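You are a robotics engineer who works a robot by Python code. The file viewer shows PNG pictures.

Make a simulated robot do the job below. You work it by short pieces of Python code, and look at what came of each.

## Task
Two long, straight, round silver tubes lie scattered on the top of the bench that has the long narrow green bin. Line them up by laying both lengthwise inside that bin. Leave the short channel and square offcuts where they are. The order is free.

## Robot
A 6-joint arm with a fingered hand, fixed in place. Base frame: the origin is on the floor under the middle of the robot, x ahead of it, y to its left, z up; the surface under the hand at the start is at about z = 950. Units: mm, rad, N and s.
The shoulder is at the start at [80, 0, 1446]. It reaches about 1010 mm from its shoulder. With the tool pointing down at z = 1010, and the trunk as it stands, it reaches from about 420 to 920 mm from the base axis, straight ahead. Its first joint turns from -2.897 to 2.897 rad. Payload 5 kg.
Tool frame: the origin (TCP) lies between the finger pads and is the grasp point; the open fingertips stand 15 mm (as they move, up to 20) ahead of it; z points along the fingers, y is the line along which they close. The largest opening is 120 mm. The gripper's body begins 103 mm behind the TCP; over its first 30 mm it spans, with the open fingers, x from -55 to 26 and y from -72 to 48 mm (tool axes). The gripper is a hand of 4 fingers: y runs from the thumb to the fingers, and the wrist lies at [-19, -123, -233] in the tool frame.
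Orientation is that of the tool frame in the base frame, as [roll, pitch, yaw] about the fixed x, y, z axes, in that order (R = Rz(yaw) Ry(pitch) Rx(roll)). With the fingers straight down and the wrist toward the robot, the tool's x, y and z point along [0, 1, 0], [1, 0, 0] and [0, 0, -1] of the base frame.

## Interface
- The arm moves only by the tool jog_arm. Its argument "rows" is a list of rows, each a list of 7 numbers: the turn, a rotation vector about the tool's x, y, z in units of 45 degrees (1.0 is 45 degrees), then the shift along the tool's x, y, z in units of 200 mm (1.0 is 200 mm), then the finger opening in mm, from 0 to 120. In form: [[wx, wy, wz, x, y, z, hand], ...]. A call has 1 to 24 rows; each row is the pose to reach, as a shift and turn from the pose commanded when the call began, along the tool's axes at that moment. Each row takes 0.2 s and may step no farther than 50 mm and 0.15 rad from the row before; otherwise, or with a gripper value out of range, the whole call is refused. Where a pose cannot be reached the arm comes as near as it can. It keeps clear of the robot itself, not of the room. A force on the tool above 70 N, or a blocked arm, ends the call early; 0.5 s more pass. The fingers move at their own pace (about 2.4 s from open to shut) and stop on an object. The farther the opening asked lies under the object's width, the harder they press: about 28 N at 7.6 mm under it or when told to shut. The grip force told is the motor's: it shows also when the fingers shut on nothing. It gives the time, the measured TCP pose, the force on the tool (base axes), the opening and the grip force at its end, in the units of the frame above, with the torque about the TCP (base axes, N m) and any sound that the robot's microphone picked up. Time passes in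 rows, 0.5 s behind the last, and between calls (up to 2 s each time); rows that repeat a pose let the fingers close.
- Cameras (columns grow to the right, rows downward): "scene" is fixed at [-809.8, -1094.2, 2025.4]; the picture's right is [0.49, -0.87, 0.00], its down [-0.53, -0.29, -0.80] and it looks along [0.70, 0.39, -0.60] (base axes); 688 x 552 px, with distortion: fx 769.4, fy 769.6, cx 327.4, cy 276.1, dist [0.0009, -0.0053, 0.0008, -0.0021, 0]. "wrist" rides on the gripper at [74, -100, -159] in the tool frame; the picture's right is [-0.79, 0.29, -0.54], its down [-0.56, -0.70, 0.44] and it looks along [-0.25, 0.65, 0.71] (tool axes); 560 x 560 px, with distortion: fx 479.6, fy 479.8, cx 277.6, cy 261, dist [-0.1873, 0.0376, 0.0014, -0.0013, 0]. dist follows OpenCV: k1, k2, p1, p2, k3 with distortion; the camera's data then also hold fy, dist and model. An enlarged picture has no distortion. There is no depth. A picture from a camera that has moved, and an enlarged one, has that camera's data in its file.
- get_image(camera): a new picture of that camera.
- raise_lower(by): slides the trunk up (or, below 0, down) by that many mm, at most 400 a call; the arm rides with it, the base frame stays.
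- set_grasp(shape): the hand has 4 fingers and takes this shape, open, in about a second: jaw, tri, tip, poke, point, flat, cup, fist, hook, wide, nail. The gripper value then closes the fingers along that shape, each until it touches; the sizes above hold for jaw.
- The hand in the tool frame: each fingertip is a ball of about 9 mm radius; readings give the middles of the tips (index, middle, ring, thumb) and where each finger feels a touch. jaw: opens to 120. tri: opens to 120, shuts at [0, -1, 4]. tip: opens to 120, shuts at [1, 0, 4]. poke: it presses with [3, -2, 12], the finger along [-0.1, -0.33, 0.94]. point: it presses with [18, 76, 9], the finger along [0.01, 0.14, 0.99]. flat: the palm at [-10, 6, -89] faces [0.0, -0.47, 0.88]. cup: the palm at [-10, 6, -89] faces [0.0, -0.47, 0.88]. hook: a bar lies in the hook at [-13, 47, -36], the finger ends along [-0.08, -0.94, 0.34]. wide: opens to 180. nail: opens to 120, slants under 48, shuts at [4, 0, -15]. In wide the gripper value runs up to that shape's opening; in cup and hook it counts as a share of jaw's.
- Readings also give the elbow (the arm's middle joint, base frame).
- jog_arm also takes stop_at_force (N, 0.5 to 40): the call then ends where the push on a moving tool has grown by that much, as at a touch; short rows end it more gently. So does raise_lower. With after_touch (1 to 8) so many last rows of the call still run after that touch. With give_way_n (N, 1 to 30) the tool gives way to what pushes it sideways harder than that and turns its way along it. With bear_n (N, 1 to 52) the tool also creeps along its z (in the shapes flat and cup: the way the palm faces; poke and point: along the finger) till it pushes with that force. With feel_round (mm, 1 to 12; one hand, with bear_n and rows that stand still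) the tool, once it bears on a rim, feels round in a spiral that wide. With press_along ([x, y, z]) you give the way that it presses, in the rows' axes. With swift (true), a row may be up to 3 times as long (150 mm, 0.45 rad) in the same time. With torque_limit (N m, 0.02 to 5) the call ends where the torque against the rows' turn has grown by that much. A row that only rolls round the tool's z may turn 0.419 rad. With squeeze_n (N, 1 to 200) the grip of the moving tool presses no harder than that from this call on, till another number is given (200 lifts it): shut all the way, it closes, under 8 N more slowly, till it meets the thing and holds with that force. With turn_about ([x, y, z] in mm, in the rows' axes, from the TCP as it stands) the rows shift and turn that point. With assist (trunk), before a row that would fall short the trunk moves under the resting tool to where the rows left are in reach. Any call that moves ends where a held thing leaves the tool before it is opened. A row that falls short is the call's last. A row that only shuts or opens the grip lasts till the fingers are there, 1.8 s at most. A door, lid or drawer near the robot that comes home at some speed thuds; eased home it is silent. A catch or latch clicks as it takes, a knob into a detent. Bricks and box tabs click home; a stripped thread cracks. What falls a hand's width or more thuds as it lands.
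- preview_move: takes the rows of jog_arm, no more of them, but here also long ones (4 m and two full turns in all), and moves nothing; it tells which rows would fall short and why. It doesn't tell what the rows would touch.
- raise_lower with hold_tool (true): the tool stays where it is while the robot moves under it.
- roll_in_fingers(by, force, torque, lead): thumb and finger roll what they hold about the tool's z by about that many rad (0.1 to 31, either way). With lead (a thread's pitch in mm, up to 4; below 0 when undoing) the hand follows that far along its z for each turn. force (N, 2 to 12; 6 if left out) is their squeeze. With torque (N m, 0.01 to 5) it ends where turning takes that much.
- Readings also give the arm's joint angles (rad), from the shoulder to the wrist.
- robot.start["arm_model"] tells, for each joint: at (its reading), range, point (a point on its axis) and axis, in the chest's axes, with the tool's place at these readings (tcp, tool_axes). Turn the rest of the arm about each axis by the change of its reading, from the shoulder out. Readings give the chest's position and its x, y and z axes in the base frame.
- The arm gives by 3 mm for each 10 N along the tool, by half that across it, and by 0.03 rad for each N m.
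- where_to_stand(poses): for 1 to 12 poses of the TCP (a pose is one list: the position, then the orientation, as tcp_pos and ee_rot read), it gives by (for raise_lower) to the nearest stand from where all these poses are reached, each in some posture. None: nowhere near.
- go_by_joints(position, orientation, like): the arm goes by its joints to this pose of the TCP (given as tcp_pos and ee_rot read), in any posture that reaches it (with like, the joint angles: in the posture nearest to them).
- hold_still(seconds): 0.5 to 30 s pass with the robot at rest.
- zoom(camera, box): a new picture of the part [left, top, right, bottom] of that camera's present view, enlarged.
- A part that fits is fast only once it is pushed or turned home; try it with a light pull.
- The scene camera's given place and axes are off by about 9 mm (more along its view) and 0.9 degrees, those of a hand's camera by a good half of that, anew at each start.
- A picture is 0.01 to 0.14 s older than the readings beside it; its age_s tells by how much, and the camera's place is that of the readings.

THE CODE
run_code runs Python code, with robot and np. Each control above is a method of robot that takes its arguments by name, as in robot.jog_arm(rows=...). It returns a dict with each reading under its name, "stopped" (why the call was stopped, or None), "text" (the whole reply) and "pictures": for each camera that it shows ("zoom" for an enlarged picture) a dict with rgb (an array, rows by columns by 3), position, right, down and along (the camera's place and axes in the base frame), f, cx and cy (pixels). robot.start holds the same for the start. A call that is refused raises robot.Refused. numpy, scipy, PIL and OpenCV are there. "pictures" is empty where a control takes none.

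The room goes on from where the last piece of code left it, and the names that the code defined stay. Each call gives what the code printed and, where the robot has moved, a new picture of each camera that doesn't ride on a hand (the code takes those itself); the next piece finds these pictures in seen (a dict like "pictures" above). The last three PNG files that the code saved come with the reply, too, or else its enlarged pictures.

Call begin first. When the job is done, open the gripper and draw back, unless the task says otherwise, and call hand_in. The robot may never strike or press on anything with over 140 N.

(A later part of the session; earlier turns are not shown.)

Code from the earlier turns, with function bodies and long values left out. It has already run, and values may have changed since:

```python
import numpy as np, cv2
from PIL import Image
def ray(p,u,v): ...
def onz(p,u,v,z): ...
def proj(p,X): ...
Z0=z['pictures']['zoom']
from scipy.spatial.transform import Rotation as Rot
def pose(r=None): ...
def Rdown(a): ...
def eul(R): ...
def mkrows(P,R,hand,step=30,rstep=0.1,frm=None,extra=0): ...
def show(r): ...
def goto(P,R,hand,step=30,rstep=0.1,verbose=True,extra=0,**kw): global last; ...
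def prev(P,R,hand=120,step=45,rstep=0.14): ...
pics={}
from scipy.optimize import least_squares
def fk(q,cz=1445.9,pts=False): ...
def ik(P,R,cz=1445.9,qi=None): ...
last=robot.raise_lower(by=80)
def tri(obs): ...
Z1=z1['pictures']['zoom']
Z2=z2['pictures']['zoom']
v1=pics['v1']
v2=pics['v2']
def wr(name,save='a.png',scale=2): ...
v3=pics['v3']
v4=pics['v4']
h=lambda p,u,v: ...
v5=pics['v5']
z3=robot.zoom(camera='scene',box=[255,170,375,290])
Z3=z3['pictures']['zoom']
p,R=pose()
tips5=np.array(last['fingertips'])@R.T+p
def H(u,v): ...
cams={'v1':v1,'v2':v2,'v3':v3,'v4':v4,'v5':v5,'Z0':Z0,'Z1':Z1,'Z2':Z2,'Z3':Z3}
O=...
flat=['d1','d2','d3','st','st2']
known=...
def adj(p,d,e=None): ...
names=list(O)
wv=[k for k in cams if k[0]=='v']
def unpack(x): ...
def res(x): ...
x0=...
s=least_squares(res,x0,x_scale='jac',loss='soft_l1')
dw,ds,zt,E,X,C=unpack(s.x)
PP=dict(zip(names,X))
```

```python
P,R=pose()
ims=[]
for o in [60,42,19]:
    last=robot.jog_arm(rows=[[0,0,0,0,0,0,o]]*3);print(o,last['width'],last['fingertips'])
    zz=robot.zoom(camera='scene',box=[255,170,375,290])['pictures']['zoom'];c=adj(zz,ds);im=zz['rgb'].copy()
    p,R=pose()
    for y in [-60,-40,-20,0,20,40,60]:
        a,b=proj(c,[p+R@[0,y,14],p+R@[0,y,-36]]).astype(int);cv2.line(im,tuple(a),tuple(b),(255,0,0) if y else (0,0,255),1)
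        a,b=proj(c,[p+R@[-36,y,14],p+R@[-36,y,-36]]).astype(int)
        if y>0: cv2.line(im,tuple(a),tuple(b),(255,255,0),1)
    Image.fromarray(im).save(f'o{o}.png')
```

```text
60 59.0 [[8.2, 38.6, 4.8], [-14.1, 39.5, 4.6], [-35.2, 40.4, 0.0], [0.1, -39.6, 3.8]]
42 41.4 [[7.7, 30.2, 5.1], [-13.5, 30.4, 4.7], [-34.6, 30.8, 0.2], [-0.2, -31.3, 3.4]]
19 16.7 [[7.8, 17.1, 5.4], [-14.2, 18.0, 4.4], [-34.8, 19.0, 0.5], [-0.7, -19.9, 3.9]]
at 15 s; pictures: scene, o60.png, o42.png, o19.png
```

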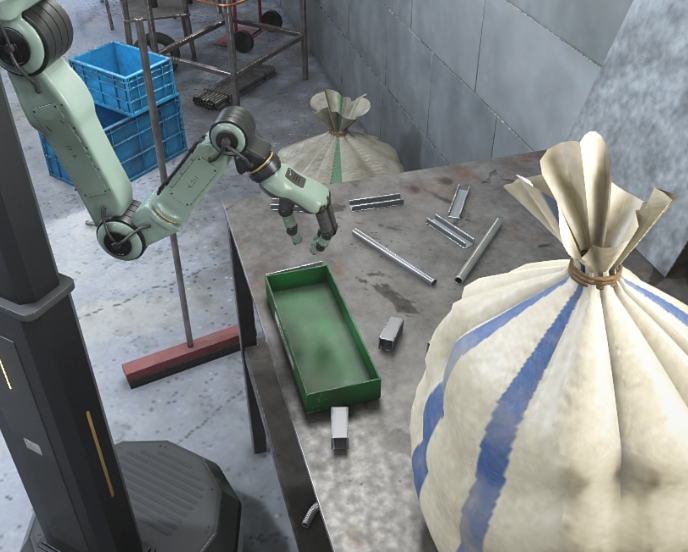

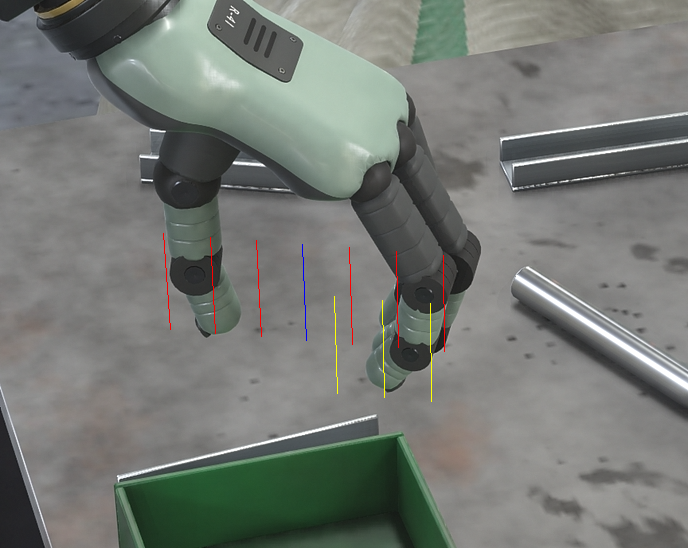

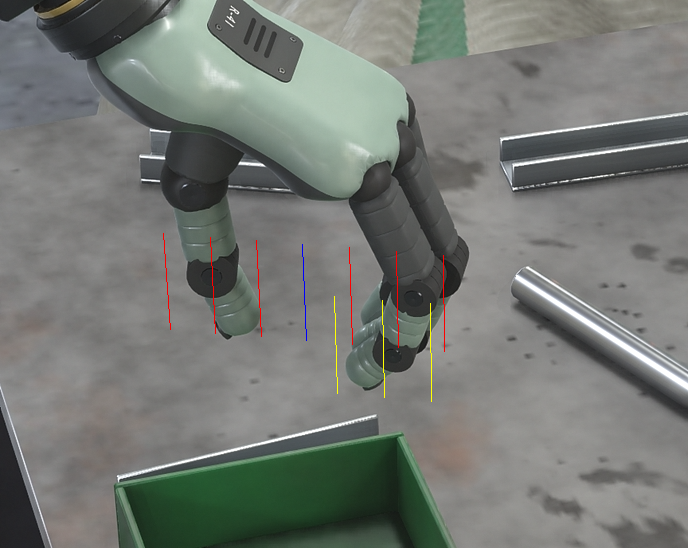

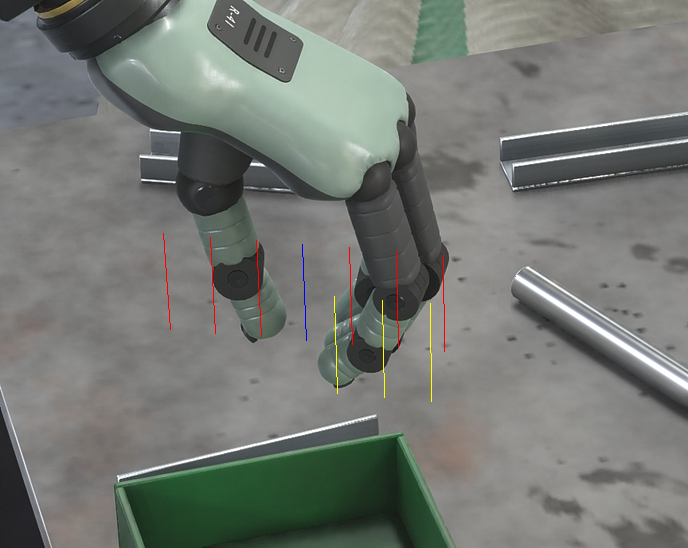

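```python
def azel(a,b):
    d=(a-b)[:2];return np.degrees(np.arctan2(d[1],d[0]))
c1=(PP['t1a']+PP['t1b'])/2;a1=azel(PP['t1a'],PP['t1b'])-90;R1=Rdown(a1)
G1=c1+R1[:,0]*5;print(c1,a1,G1)
for cz in [1526,1446]: print(ik(np.r_[G1[:2],964],R1,cz))
prev([G1[0],G1[1],1090],R1,55)
goto([G1[0],G1[1],1090],R1,55,verbose=False)
goto([G1[0],G1[1],1005],R1,55,step=20)
def overlay(w,segs,save,scale=2):
    c=adj(w,dw);im=cv2.resize(w['rgb'],None,fx=scale,fy=scale,interpolation=cv2.INTER_CUBIC)
    for a,b,col in segs:
        pts=proj(c,np.linspace(a,b,30));ok=(np.abs(pts-280)<420).all(1)
        cv2.polylines(im,[((pts[ok]+.5)*scale-.5).round().astype(np.int32)],False,col,1)
    Image.fromarray(im).save(save)
w=wr('g1',None);overlay(w,[(PP['t1a'],PP['t1b'],(255,0,0)),(PP['t2a'],PP['t2b'],(255,0,0))],'a.png')
```

```text
[ 494.438 -514.703  960.884] -20.753289115412656 [ 496.21  -510.028  960.884]
(array([ 1.025,  0.486,  0.   ,  1.235,  0.406, -1.214, -0.707]), np.float64(3.7939210294653277e-13))
(array([ 1.025,  0.518,  0.   ,  1.419,  0.384, -1.413, -0.621]), np.float64(3.4659969930416403e-13))
every row is in reach
fingertips at the last pose, as now bent (base frame): [[516.0, -511.0, 1086.0], [508.0, -531.0, 1086.0], [502.0, -551.0, 1091.0], [478.0, -504.0, 1087.0]]
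{'stopped': None, 'time': 17.3, 'tcp_pos': [495.9, -510.7, 1091.2], 'ee_rot': [3.134, -0.003, 1.201], 'ft_force': [0.0, -0.1, 0.4], 'wrist_torque': [-0.03, -0.01, -0.03], 'width': 51.5, 'grasp_force': 0.2, 'joint angles': [1.026, 0.555, 0.0, 1.494, 0.384, -1.511, -0.576], 'elbow': [210.8, -214.6, 1200.8]}
time: 18.7
tcp_pos: [496.8, -511.5, 1004.3]
ee_rot: [3.141, 0.0, 1.21]
ft_force: [-0.2, -0.3, 0.9]
wrist_torque: [0.0, -0.01, -0.01]
width: 51.5
grasp_force: 0.0
shape: jaw
fingertips: [[7.8, 36.8, 4.9], [-14.4, 36.3, 5.3], [-34.7, 36.6, -0.5], [0.5, -36.9, 3.7]]
joint angles: [1.025, 0.504, 0.0, 1.325, 0.393, -1.314, -0.665]
elbow: [199.4, -196.5, 1188.9]
joints allow a turn about the tool's z of: [2.443, -1.047]
trunk travel left (down, up): [-805.0, 35.0]
chest position: [1.3, -1.1, 1526.1]
chest axes: [[1.0, 0.0, -0.0002], [0.0, 1.0, 0.0002], [0.0002, -0.0002, 1.0]]
at 19 s; pictures: scene, a.png
```

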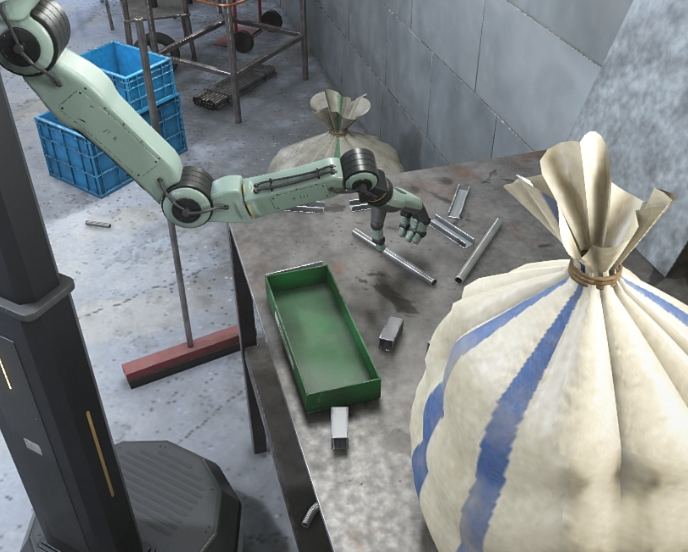

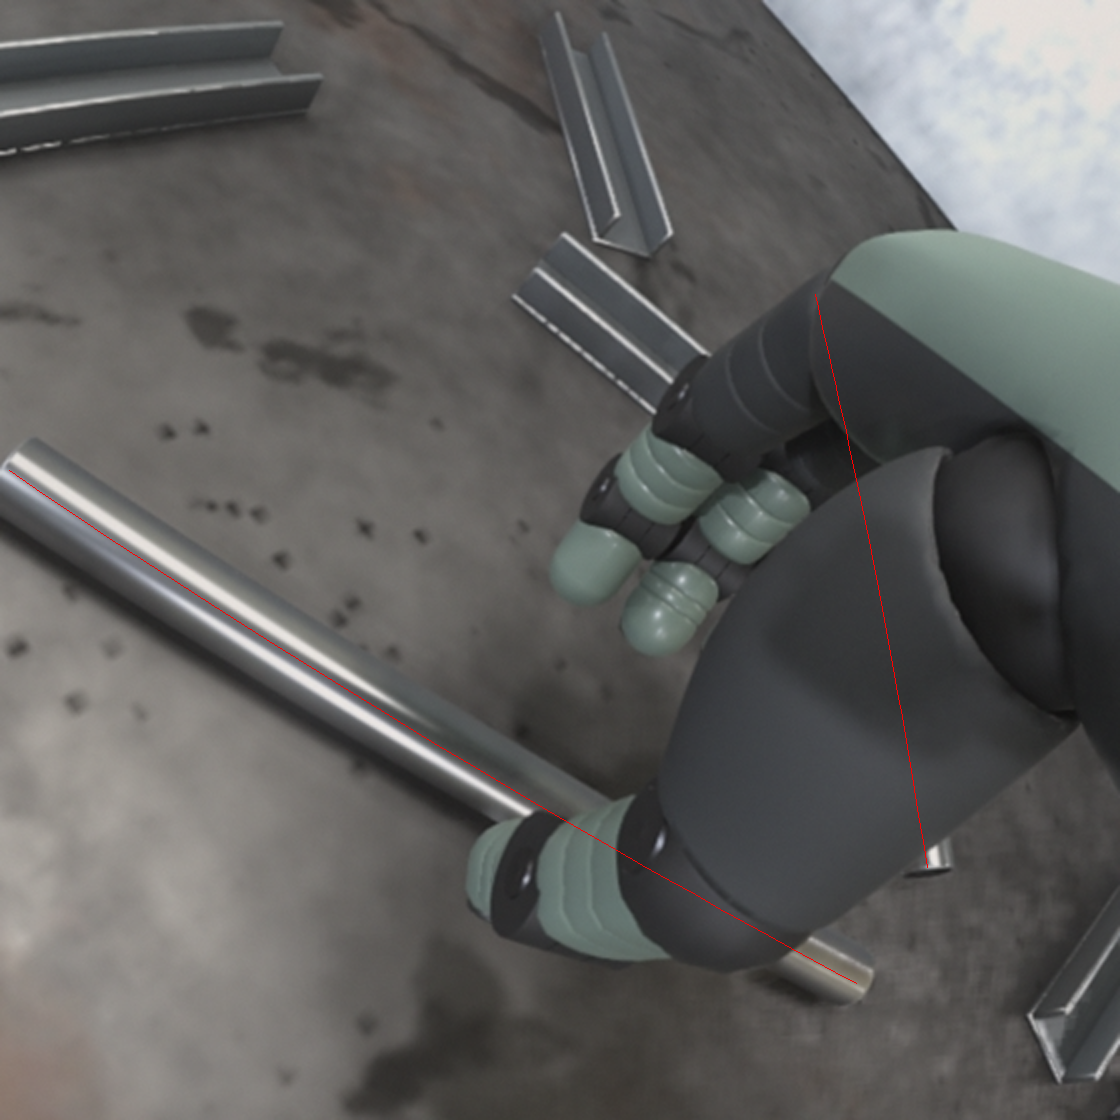

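```python
goto([G1[0],G1[1],975],R1,46,step=15,verbose=False)
goto([G1[0],G1[1],960],R1,46,step=1.5,stop_at_force=3)
w=wr('g2',None);overlay(w,[(PP['t1a'],PP['t1b'],(255,0,0))],'a.png')
zz=robot.zoom(camera='scene',box=[335,200,455,300])['pictures']['zoom'];Image.fromarray(zz['rgb']).save('b.png')
```

```text
{'stopped': None, 'time': 19.6, 'tcp_pos': [495.9, -508.8, 975.4], 'ee_rot': [3.141, 0.0, 1.21], 'ft_force': [-0.7, 0.6, -0.8], 'wrist_torque': [0.01, 0.03, 0.03], 'width': 43.9, 'grasp_force': 0.1, 'joint angles': [1.025, 0.487, 0.0, 1.269, 0.401, -1.246, -0.695], 'elbow': [196.6, -191.7, 1185.1]}
time: 22.0
tcp_pos: [495.8, -510.9, 965.6]
ee_rot: [3.139, 0.0, 1.21]
ft_force: [-0.4, 0.2, 0.7]
wrist_torque: [0.01, -0.02, -0.01]
width: 45.8
grasp_force: 0.0
shape: jaw
fingertips: [[8.2, 32.3, 4.4], [-13.5, 32.3, 5.2], [-35.2, 32.4, -0.1], [-1.4, -33.5, 4.2]]
touch: [[11.8, 34.0, 15.8], -, -, -]
joint angles: [1.026, 0.489, 0.0, 1.236, 0.407, -1.216, -0.709]
elbow: [196.4, -192.4, 1185.1]
joints allow a turn about the tool's z of: [2.269, -0.873]
trunk travel left (down, up): [-806.0, 34.0]
chest position: [0.9, -0.8, 1526.1]
chest axes: [[1.0, 0.0, 0.0001], [0.0, 1.0, 0.0], [-0.0001, 0.0, 1.0]]
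stopped in row 10: the force on the tool changed by as much as was asked; the commanded pose now lies on the row's line, as far along as the tool got
at 22 s; pictures: scene, a.png, b.png
```

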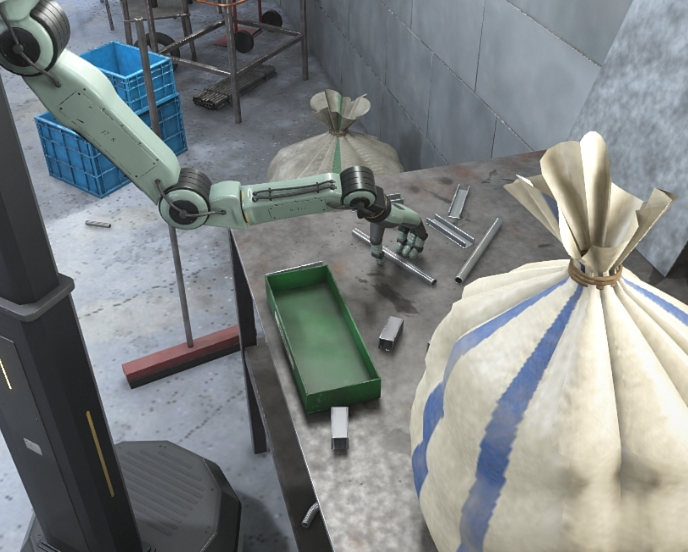

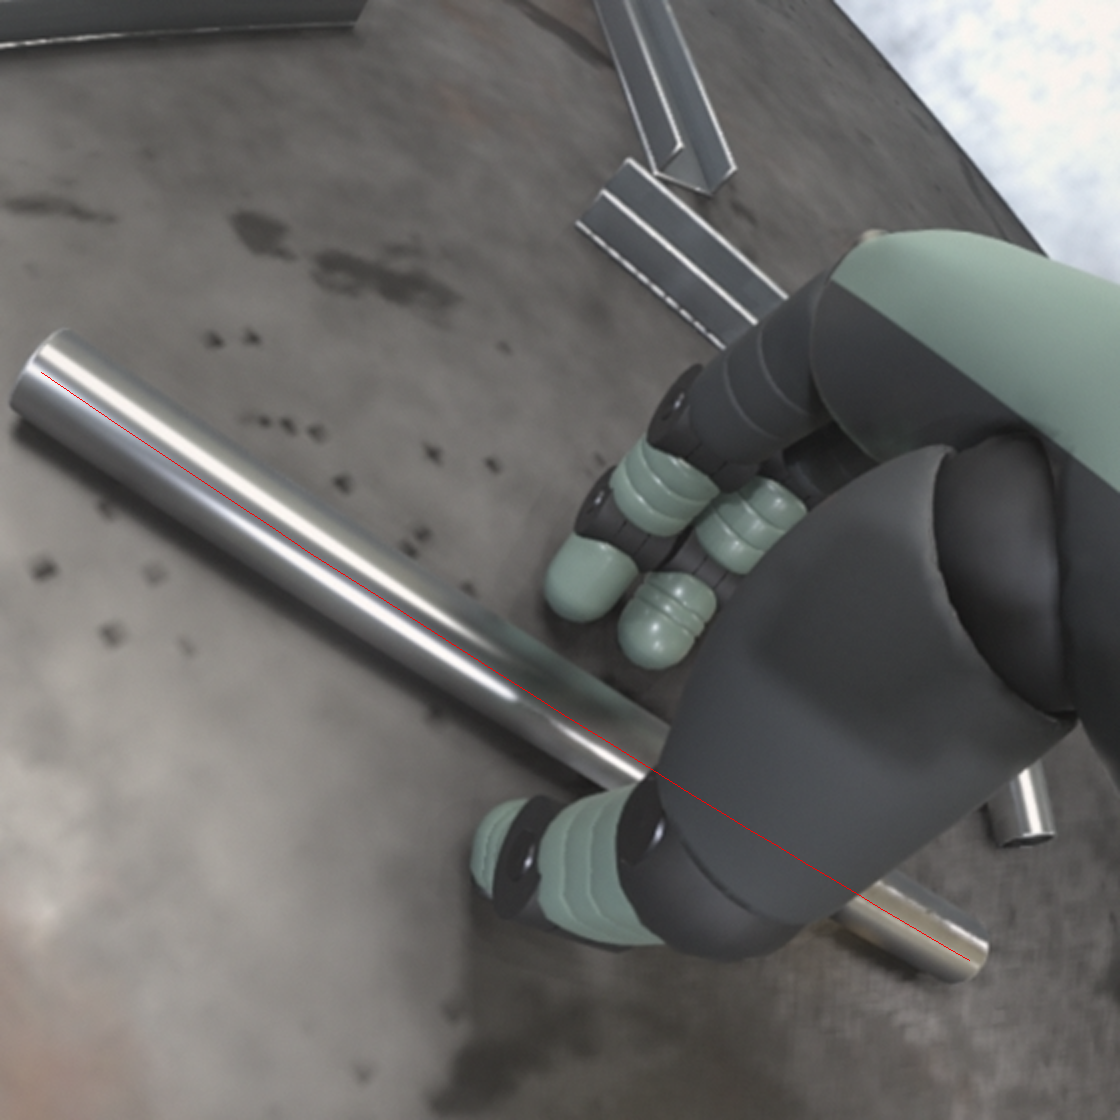

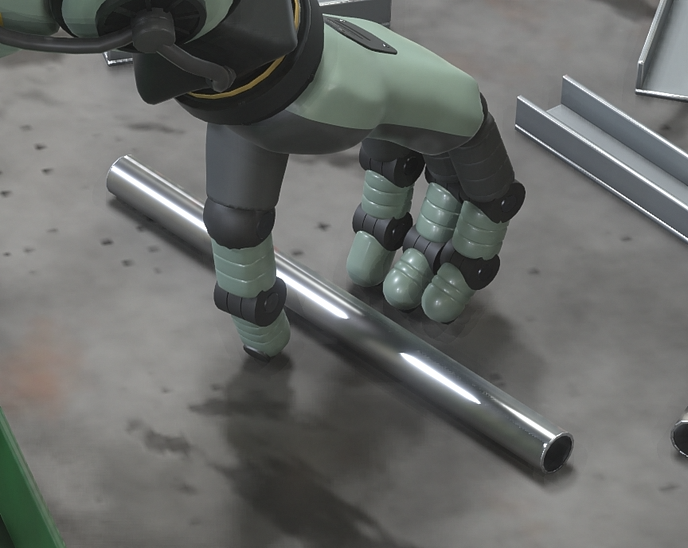

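```python
last=robot.jog_arm(rows=[[0,0,0,0,0,-0.3/200,o] for o in [36,28,22,16,8,0,0,0]],squeeze_n=18);print(last['text'])
zz=robot.zoom(camera='scene',box=[335,200,455,300])['pictures']['zoom'];Image.fromarray(zz['rgb']).save('b.png')
w=wr('g3','a.png')
```

```text
time: 24.7
tcp_pos: [496.0, -510.9, 965.5]
ee_rot: [-3.142, -0.001, 1.212]
ft_force: [-0.1, 0.0, 0.4]
mean force: [0.13, -0.02, 0.35]
wrist_torque: [0.02, -0.01, 0.06]
width: 23.3
grasp_force: 17.5
shape: jaw
fingertips: [[7.2, 19.0, 3.5], [-15.0, 19.6, 3.7], [-36.0, 18.8, -0.4], [1.6, -13.5, 1.5]]
touch: [[7.1, 13.1, 3.7], [-14.3, 11.3, 2.6], [-35.2, 12.4, 2.1], [-0.2, -6.9, 1.9]]
joint angles: [1.026, 0.489, 0.0, 1.234, 0.408, -1.218, -0.712]
elbow: [197.0, -192.5, 1183.8]
joints allow a turn about the tool's z of: [2.269, -0.873]
trunk travel left (down, up): [-806.0, 34.0]
chest position: [1.1, -0.9, 1526.1]
chest axes: [[1.0, 0.0, 0.0], [0.0, 1.0, 0.0001], [0.0, -0.0001, 1.0]]
at 25 s; pictures: scene, b.png, a.png
```

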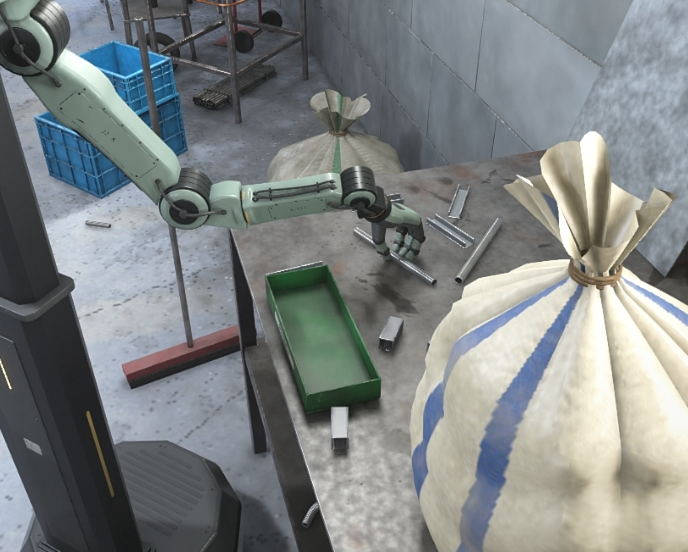

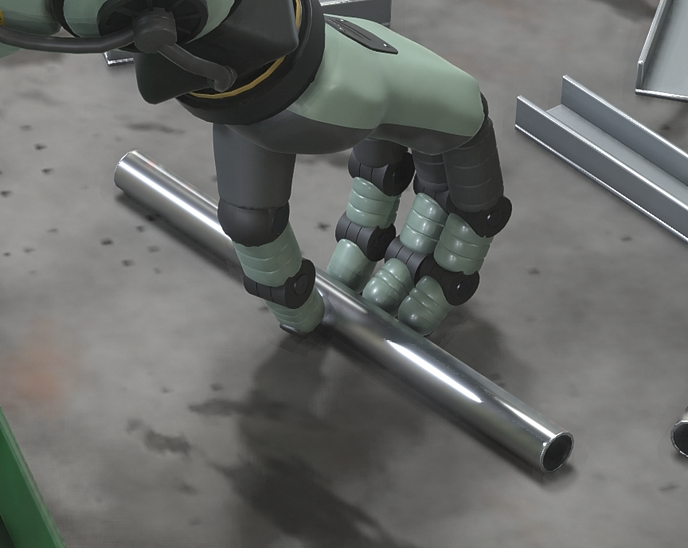

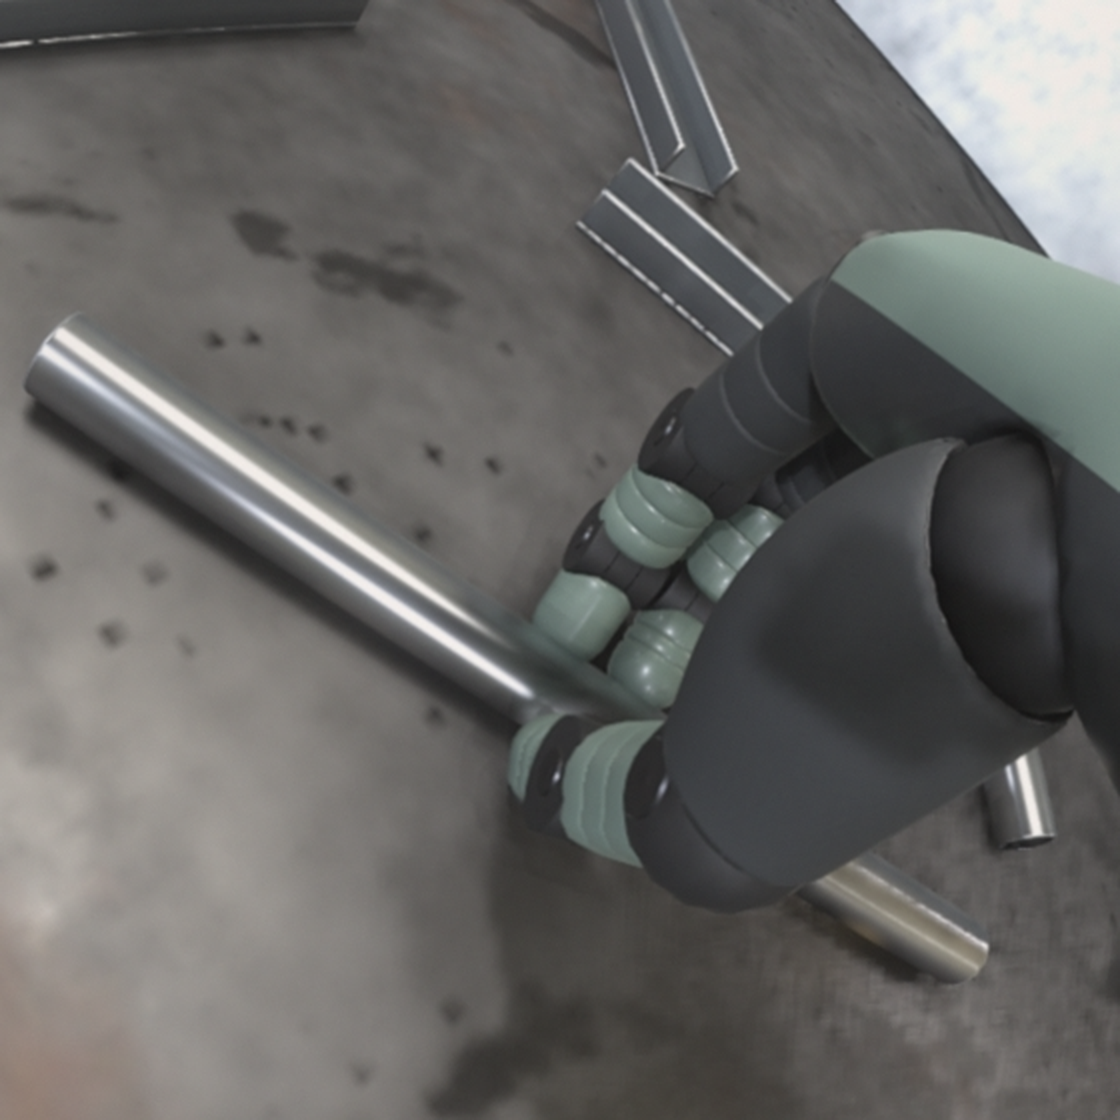

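```python
p,R=pose()
goto(p+[0,0,20],R1,0,step=4,extra=4)
zz=robot.zoom(camera='scene',box=[335,200,455,300])['pictures']['zoom'];Image.fromarray(zz['rgb']).save('b.png')
w=wr('g4','a.png')
```

```text
time: 27.0
tcp_pos: [497.3, -510.7, 985.5]
ee_rot: [-3.141, -0.001, 1.204]
ft_force: [0.1, -0.6, -2.0]
mean force: [-0.08, 0.07, -1.52]
wrist_torque: [0.01, 0.0, 0.02]
width: 20.2
grasp_force: 18.4
shape: jaw
fingertips: [[7.0, 20.4, 5.1], [-14.0, 18.8, 3.7], [-35.9, 16.7, 0.6], [0.6, -12.9, 1.7]]
touch: [[6.8, 11.9, 3.6], [-13.3, 12.1, 3.8], [-35.5, 10.8, 4.3], [-0.1, -6.4, 1.6]]
joint angles: [1.023, 0.494, 0.0, 1.286, 0.394, -1.267, -0.675]
elbow: [196.7, -193.9, 1187.0]
joints allow a turn about the tool's z of: [2.269, -0.873]
trunk travel left (down, up): [-806.0, 34.0]
chest position: [1.2, -1.1, 1526.1]
chest axes: [[1.0, 0.0, -0.0001], [0.0, 1.0, 0.0003], [0.0001, -0.0003, 1.0]]
at 27 s; pictures: scene, b.png, a.png
```

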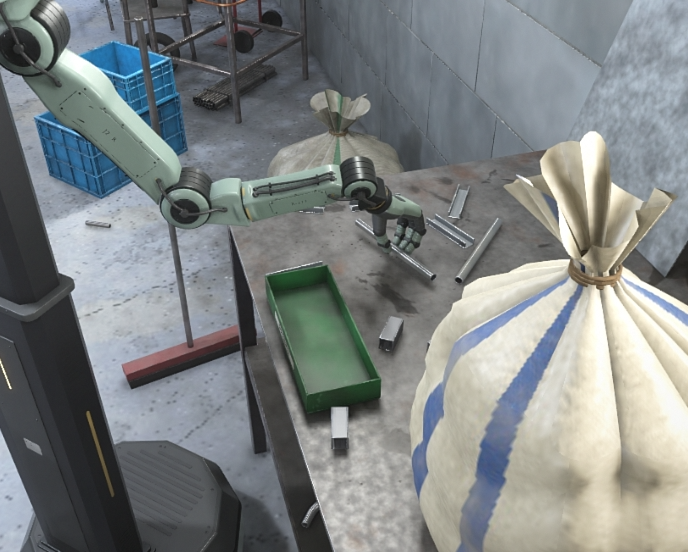

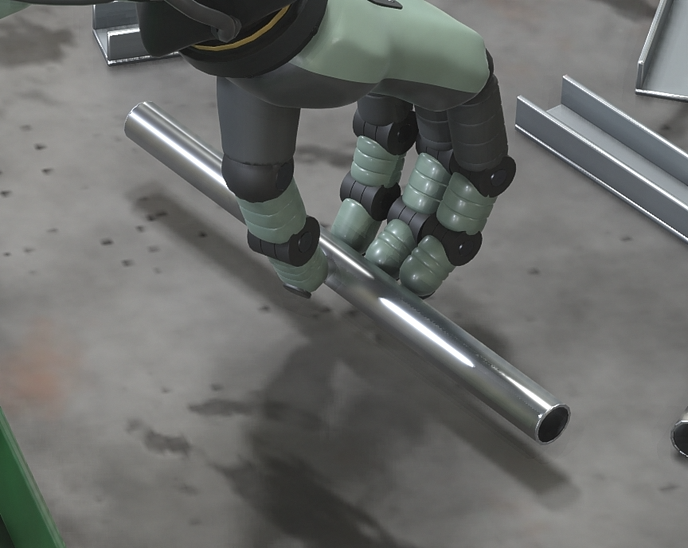

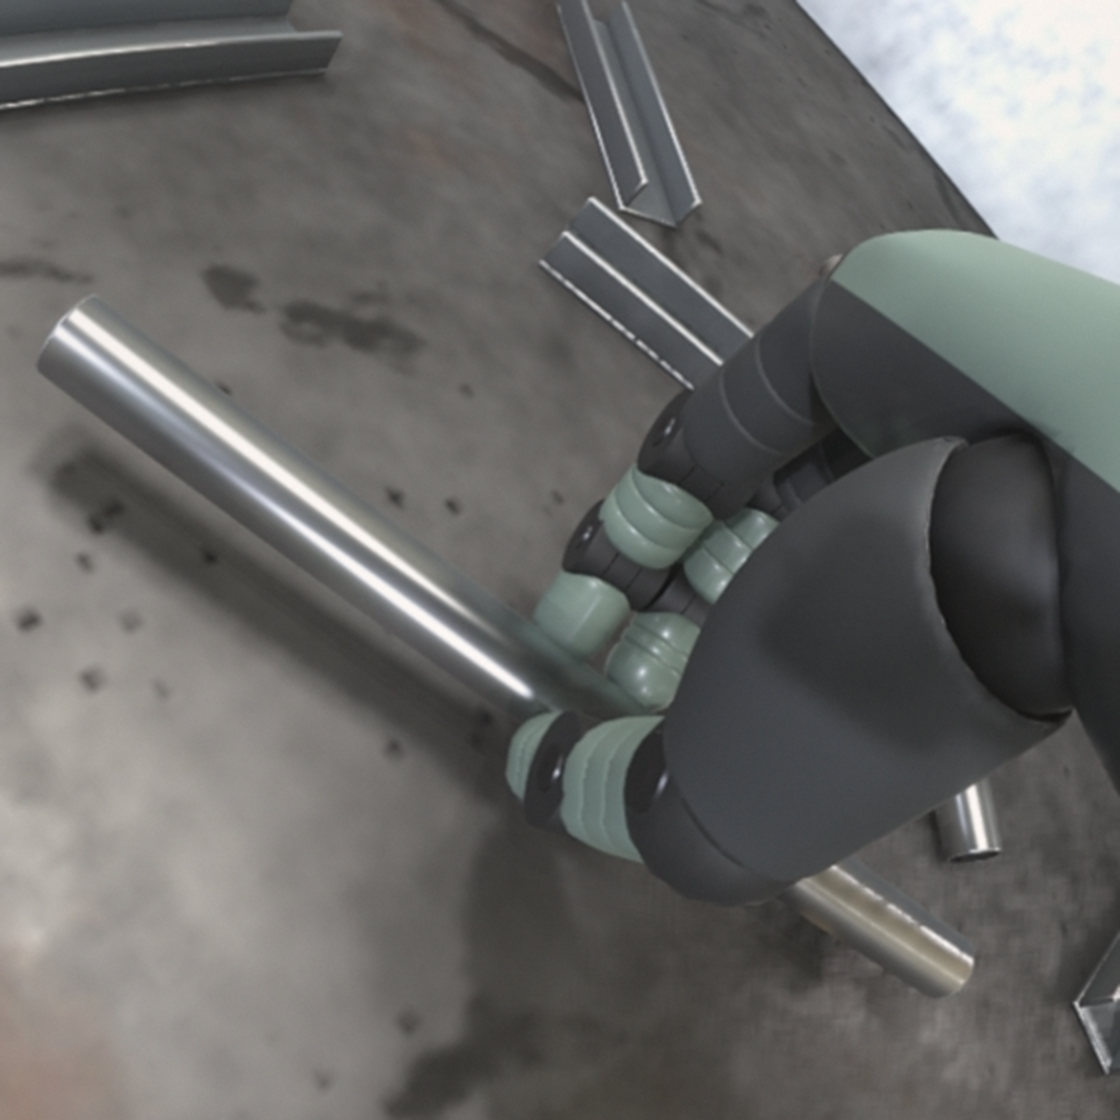

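```python
def intool(Xs):
    p,R=pose();return (np.array(Xs)-p)@R
cw=adj(w,dw);cs=adj(zz,ds)
Ea,e1=tri([(cw,*H(66,335)),(cs,138,117)]);Eb,e2=tri([(cw,*H(953,975)),(cs,553,423)])
print(intool([Ea,Eb]),e1,e2,np.linalg.norm(Ea-Eb))
BC=np.mean([PP[k] for k in ['bA','bB','bC','bD']],0)
bl=(PP['bA']+PP['bB']-PP['bC']-PP['bD'])/2;bl[2]=0;BL=np.linalg.norm(bl);bl/=BL
ab=np.degrees(np.arctan2(bl[1],bl[0]))-90;RB=Rdown(ab);print(BC,BL,ab,(np.array([PP[k] for k in ['bA','bB','bC','bD']])-BC)@RB)
p,R=pose()
goto([p[0],p[1],1060],R1,0,step=12,verbose=False)
T=BC+RB[:,0]*5-RB[:,1]*12;T[2]=1060
prev(T,RB,0)
goto(T,RB,0,step=18,rstep=0.05,extra=2)
zz=robot.zoom(camera='scene',box=[230,225,450,445])['pictures']['zoom'];Image.fromarray(zz['rgb']).save('b.png')
binseg=[(PP[a],PP[b],(255,0,0)) for a,b in [('bA','bB'),('bB','bC'),('bC','bD'),('bD','bA')]]
w=wr('p1',None);overlay(w,binseg,'a.png')
```

```text
[[ 125.184    6.406   -1.706]
 [-133.323   -2.739    8.486]] [0.1, 0.1] [0.6, 0.6] 258.86934580657385
[ 177.452 -503.938  999.783] 357.6205720242513 -44.86952917956742 [[ 178.949   69.414    0.246]
 [ 178.672  -69.414   -0.14 ]
 [-176.523  -68.927    0.14 ]
 [-181.097   68.927   -0.246]]
{'stopped': None, 'time': 28.9, 'tcp_pos': [497.2, -510.6, 1060.0], 'ee_rot': [-3.141, -0.001, 1.204], 'ft_force': [-0.8, -0.7, -1.7], 'wrist_torque': [-0.01, 0.0, 0.0], 'width': 20.3, 'grasp_force': 18.0, 'joint angles': [1.023, 0.531, 0.0, 1.445, 0.377, -1.449, -0.6], 'elbow': [203.8, -202.1, 1193.5]}
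every row is in reach
fingertips at the last pose, as now bent (base frame): [[190.0, -501.0, 1058.0], [175.0, -516.0, 1057.0], [159.0, -530.0, 1063.0], [163.0, -484.0, 1060.0]]
time: 33.6
tcp_pos: [171.5, -493.9, 1063.3]
ee_rot: [-3.138, 0.002, 0.79]
ft_force: [-0.7, -0.2, -1.2]
mean force: [0.08, 0.54, -1.19]
wrist_torque: [0.0, -0.02, -0.02]
width: 19.7
grasp_force: 18.2
shape: jaw
fingertips: [[6.9, 19.4, 4.3], [-13.3, 19.9, 4.1], [-35.2, 17.4, 1.1], [-0.5, -12.2, 1.1]]
touch: [[6.9, 13.0, 4.7], [-13.1, 11.6, 3.8], [-35.1, 10.9, 5.3], [0.2, -5.3, 3.1]]
joint angles: [1.592, 0.202, 0.0, 1.972, 0.45, -1.682, -0.646]
elbow: [78.0, -117.5, 1135.4]
joints allow a turn about the tool's z of: [1.92, -0.698]
trunk travel left (down, up): [-806.0, 34.0]
chest position: [0.8, -1.0, 1526.1]
chest axes: [[1.0, 0.0, 0.0002], [0.0, 1.0, 0.0002], [-0.0002, -0.0002, 1.0]]
at 34 s; pictures: scene, b.png, a.png
```

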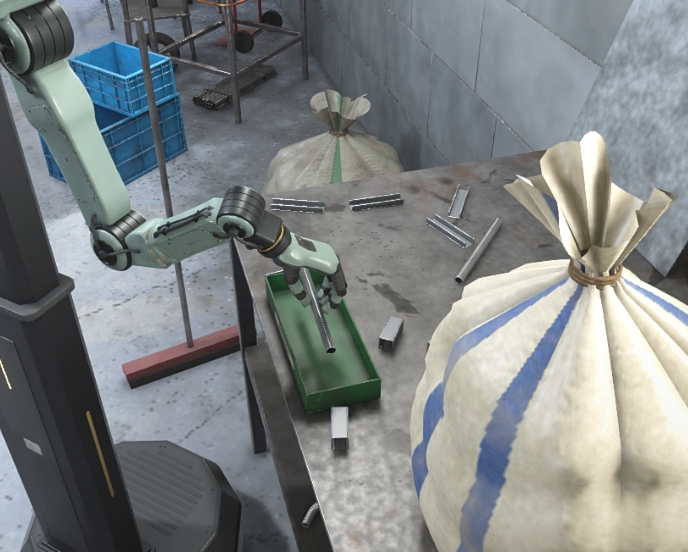

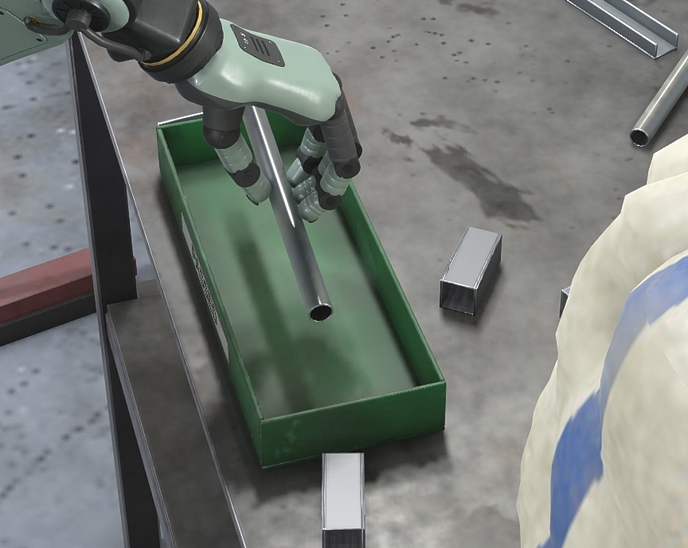

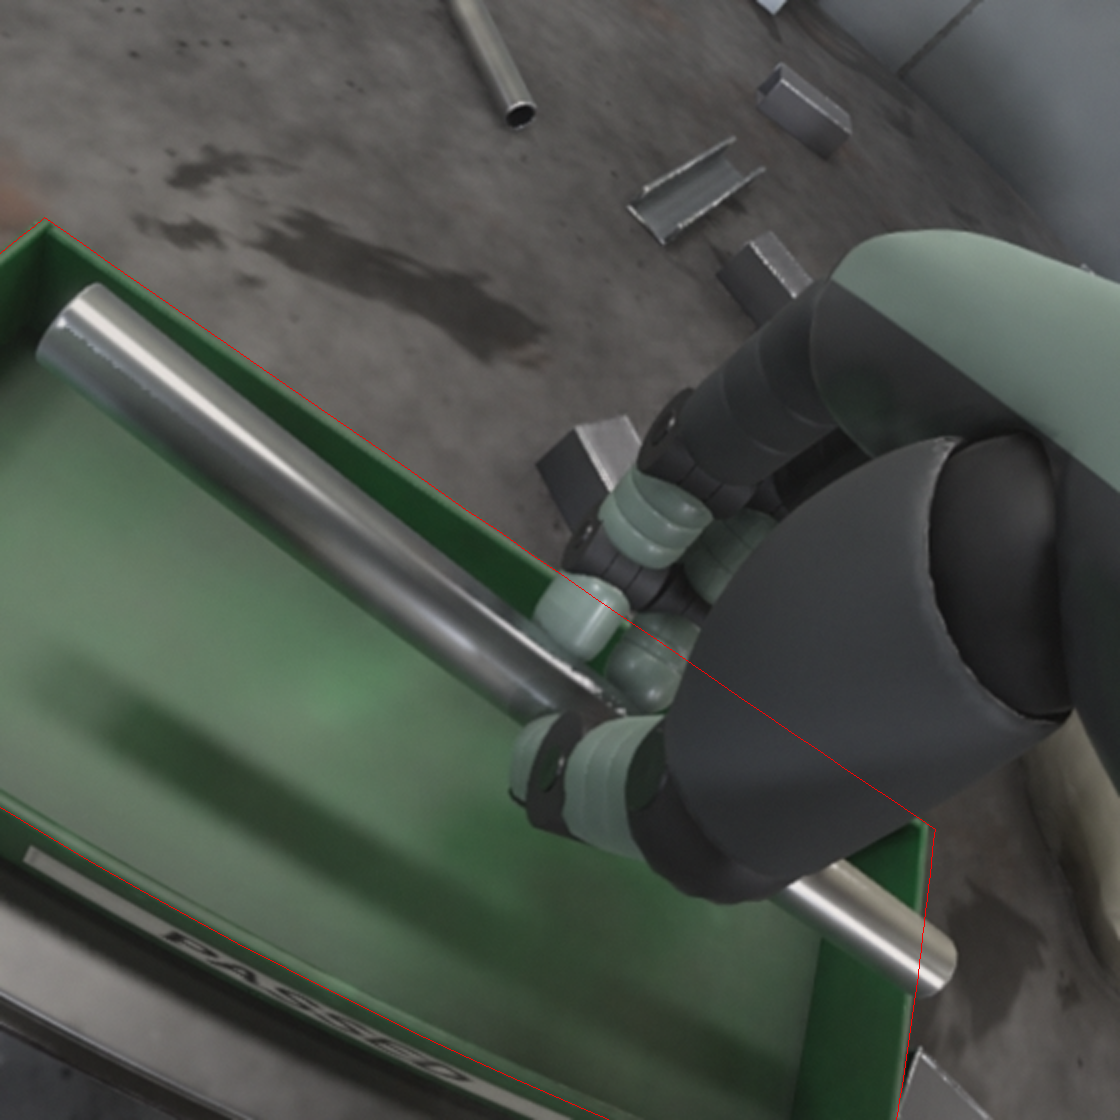

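```python
cw=adj(w,dw);cs=adj(zz,ds)
Eb,e2=tri([(cw,*H(938,977)),(cs,321,312)])
o,d=ray(cw,*H(67,323));ts=np.linspace(100,300,2001);k=np.argmin(abs(np.linalg.norm(o+ts[:,None]*d-Eb,axis=1)-259)+ (ts<130)*100);Ea=o+ts[k]*d
ET=intool([Ea,Eb]);print(ET,e2,ET.mean(0))
def align(ET,Rt):
    u=ET[0]-ET[1];u/=np.linalg.norm(u)
    ax=np.cross(u,[1,0,0]);return Rt@Rot.from_rotvec(ax/np.linalg.norm(ax)*np.arccos(u[0])).as_matrix()
RP=align(ET,RB);print(eul(RP))
T=BC+RB[:,0]*5-RB[:,1]*10;T[2]=1015
goto(T,RP,0,step=10,rstep=0.02,extra=1)
zz=robot.zoom(camera='scene',box=[230,225,450,445])['pictures']['zoom'];Image.fromarray(zz['rgb']).save('b.png')
w=wr('p2',None);overlay(w,binseg,'a.png')
```

```text
[[ 123.498    4.568   -7.603]
 [-134.474   -0.885   14.78 ]] [1.3, 1.3] [-5.488  1.842  3.589]
[-3.140677597578965, 0.08653249810470931, 0.8088107433545555]
time: 34.9
tcp_pos: [172.4, -491.9, 1014.4]
ee_rot: [-3.141, 0.088, 0.813]
ft_force: [-0.3, -0.3, -1.8]
wrist_torque: [-0.01, 0.01, 0.03]
width: 19.7
grasp_force: 17.8
shape: jaw
fingertips: [[6.9, 19.4, 4.3], [-13.3, 19.9, 4.1], [-35.2, 17.4, 1.1], [-0.5, -12.2, 1.1]]
touch: [[7.9, 12.5, 3.7], [-14.0, 11.8, 5.4], [-35.5, 11.0, 6.2], [0.2, -6.2, 2.3]]
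joint angles: [1.559, 0.119, 0.0, 1.927, 0.393, -1.515, -0.744]
elbow: [82.3, -85.9, 1127.5]
joints allow a turn about the tool's z of: [2.094, -1.047]
trunk travel left (down, up): [-806.0, 34.0]
chest position: [1.1, -0.9, 1526.1]
chest axes: [[1.0, 0.0, -0.0001], [0.0, 1.0, 0.0001], [0.0001, -0.0001, 1.0]]
at 35 s; pictures: scene, b.png, a.png
```

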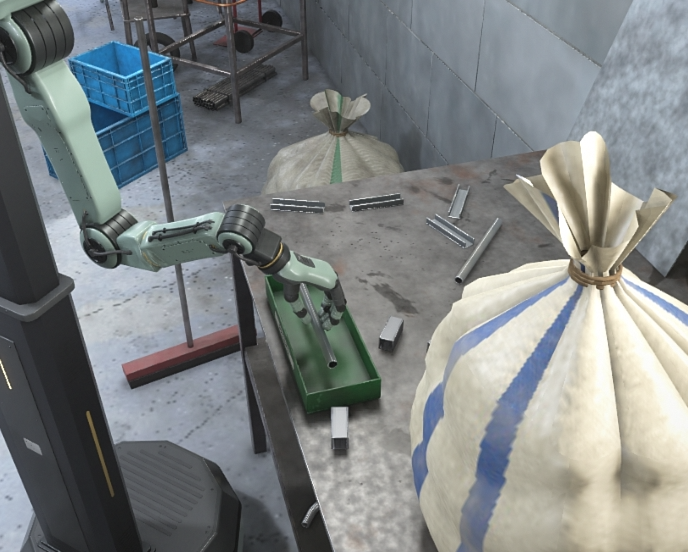

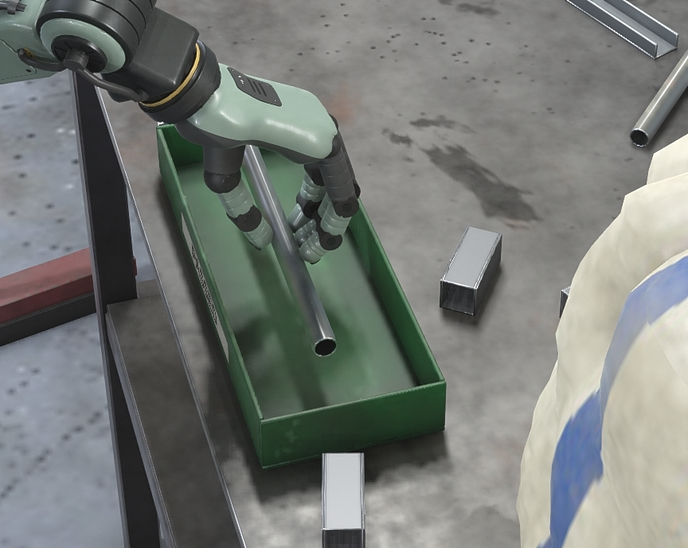

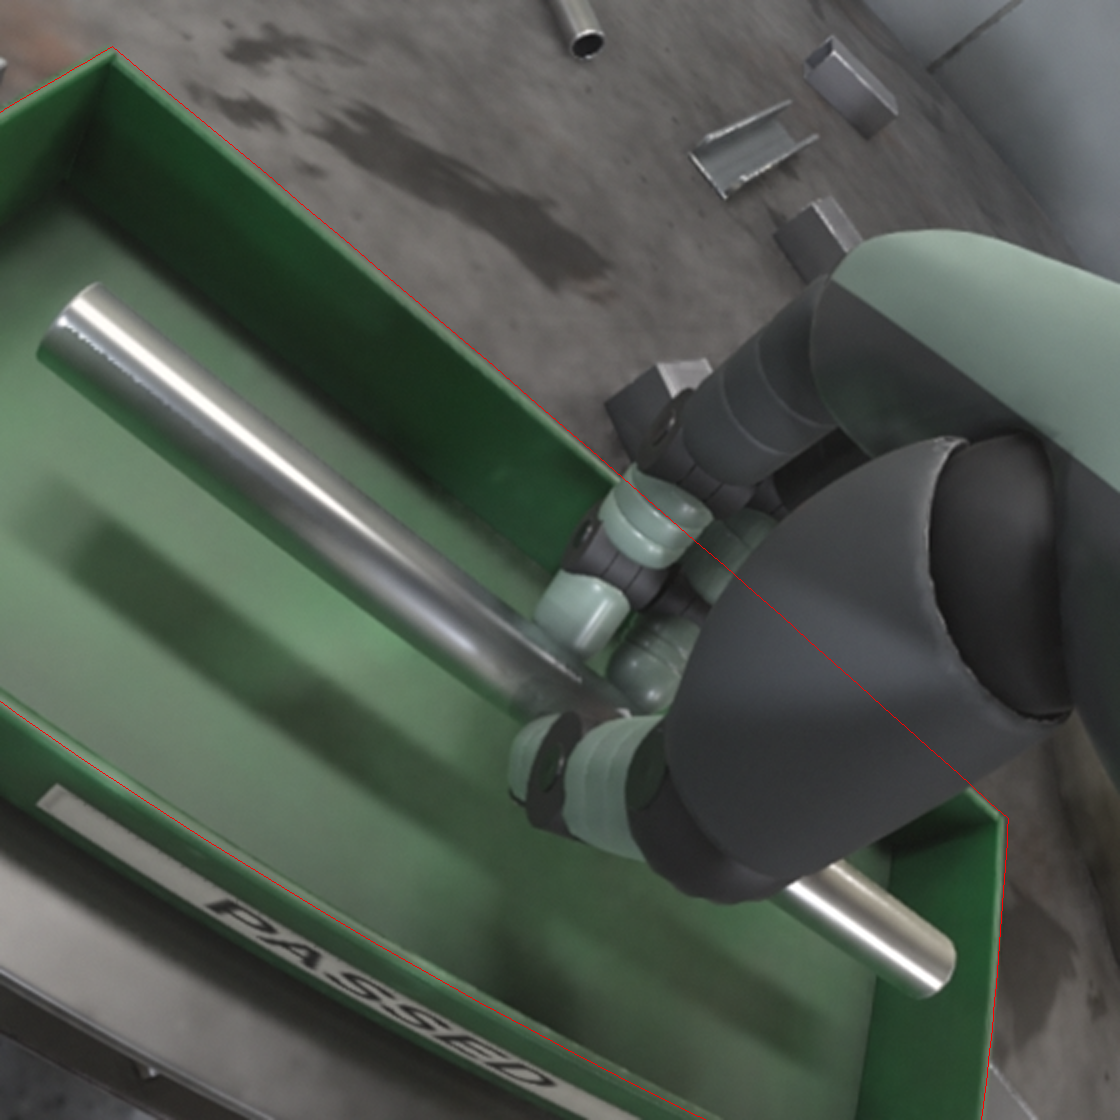

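```python
T[2]=980
goto(T,RP,0,step=5,stop_at_force=4,verbose=False)
if last['stopped'] is None:
    T[2]=962
    goto(T,RP,0,step=1.5,stop_at_force=2.5)
zz=robot.zoom(camera='scene',box=[230,225,450,445])['pictures']['zoom'];Image.fromarray(zz['rgb']).save('b.png')
w=wr('p3',None);overlay(w,binseg,'a.png')
```

```text
{'stopped': None, 'time': 36.8, 'tcp_pos': [175.3, -493.6, 980.3], 'ee_rot': [-3.141, 0.088, 0.813], 'ft_force': [0.2, 0.6, -0.9], 'wrist_torque': [0.03, -0.01, -0.01], 'width': 19.8, 'grasp_force': 17.4, 'joint angles': [1.552, 0.094, 0.0, 1.85, 0.394, -1.419, -0.777], 'elbow': [82.7, -78.4, 1126.7]}
time: 39.1
tcp_pos: [173.5, -494.3, 971.5]
ee_rot: [3.14, 0.088, 0.803]
ft_force: [0.8, 0.0, -1.1]
wrist_torque: [0.04, -0.06, -0.04]
width: 19.8
grasp_force: 18.1
shape: jaw
fingertips: [[6.9, 19.7, 4.1], [-13.3, 19.9, 4.1], [-35.8, 16.3, 1.3], [-0.5, -12.2, 1.1]]
touch: [[8.2, 12.4, 4.1], [-13.4, 12.3, 6.1], [-35.4, 9.7, 6.0], [-0.2, -6.3, 3.2]]
joint angles: [1.555, 0.089, 0.0, 1.831, 0.393, -1.395, -0.78]
elbow: [80.1, -73.8, 1127.2]
joints allow a turn about the tool's z of: [2.269, -1.222]
trunk travel left (down, up): [-806.0, 34.0]
chest position: [1.0, -1.0, 1526.1]
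chest axes: [[1.0, 0.0, 0.0], [0.0, 1.0, 0.0002], [0.0, -0.0002, 1.0]]
stopped in row 9: the force on the tool changed by as much as was asked; the commanded pose now lies on the row's line, as far along as the tool got
at 39 s; pictures: scene, b.png, a.png
```

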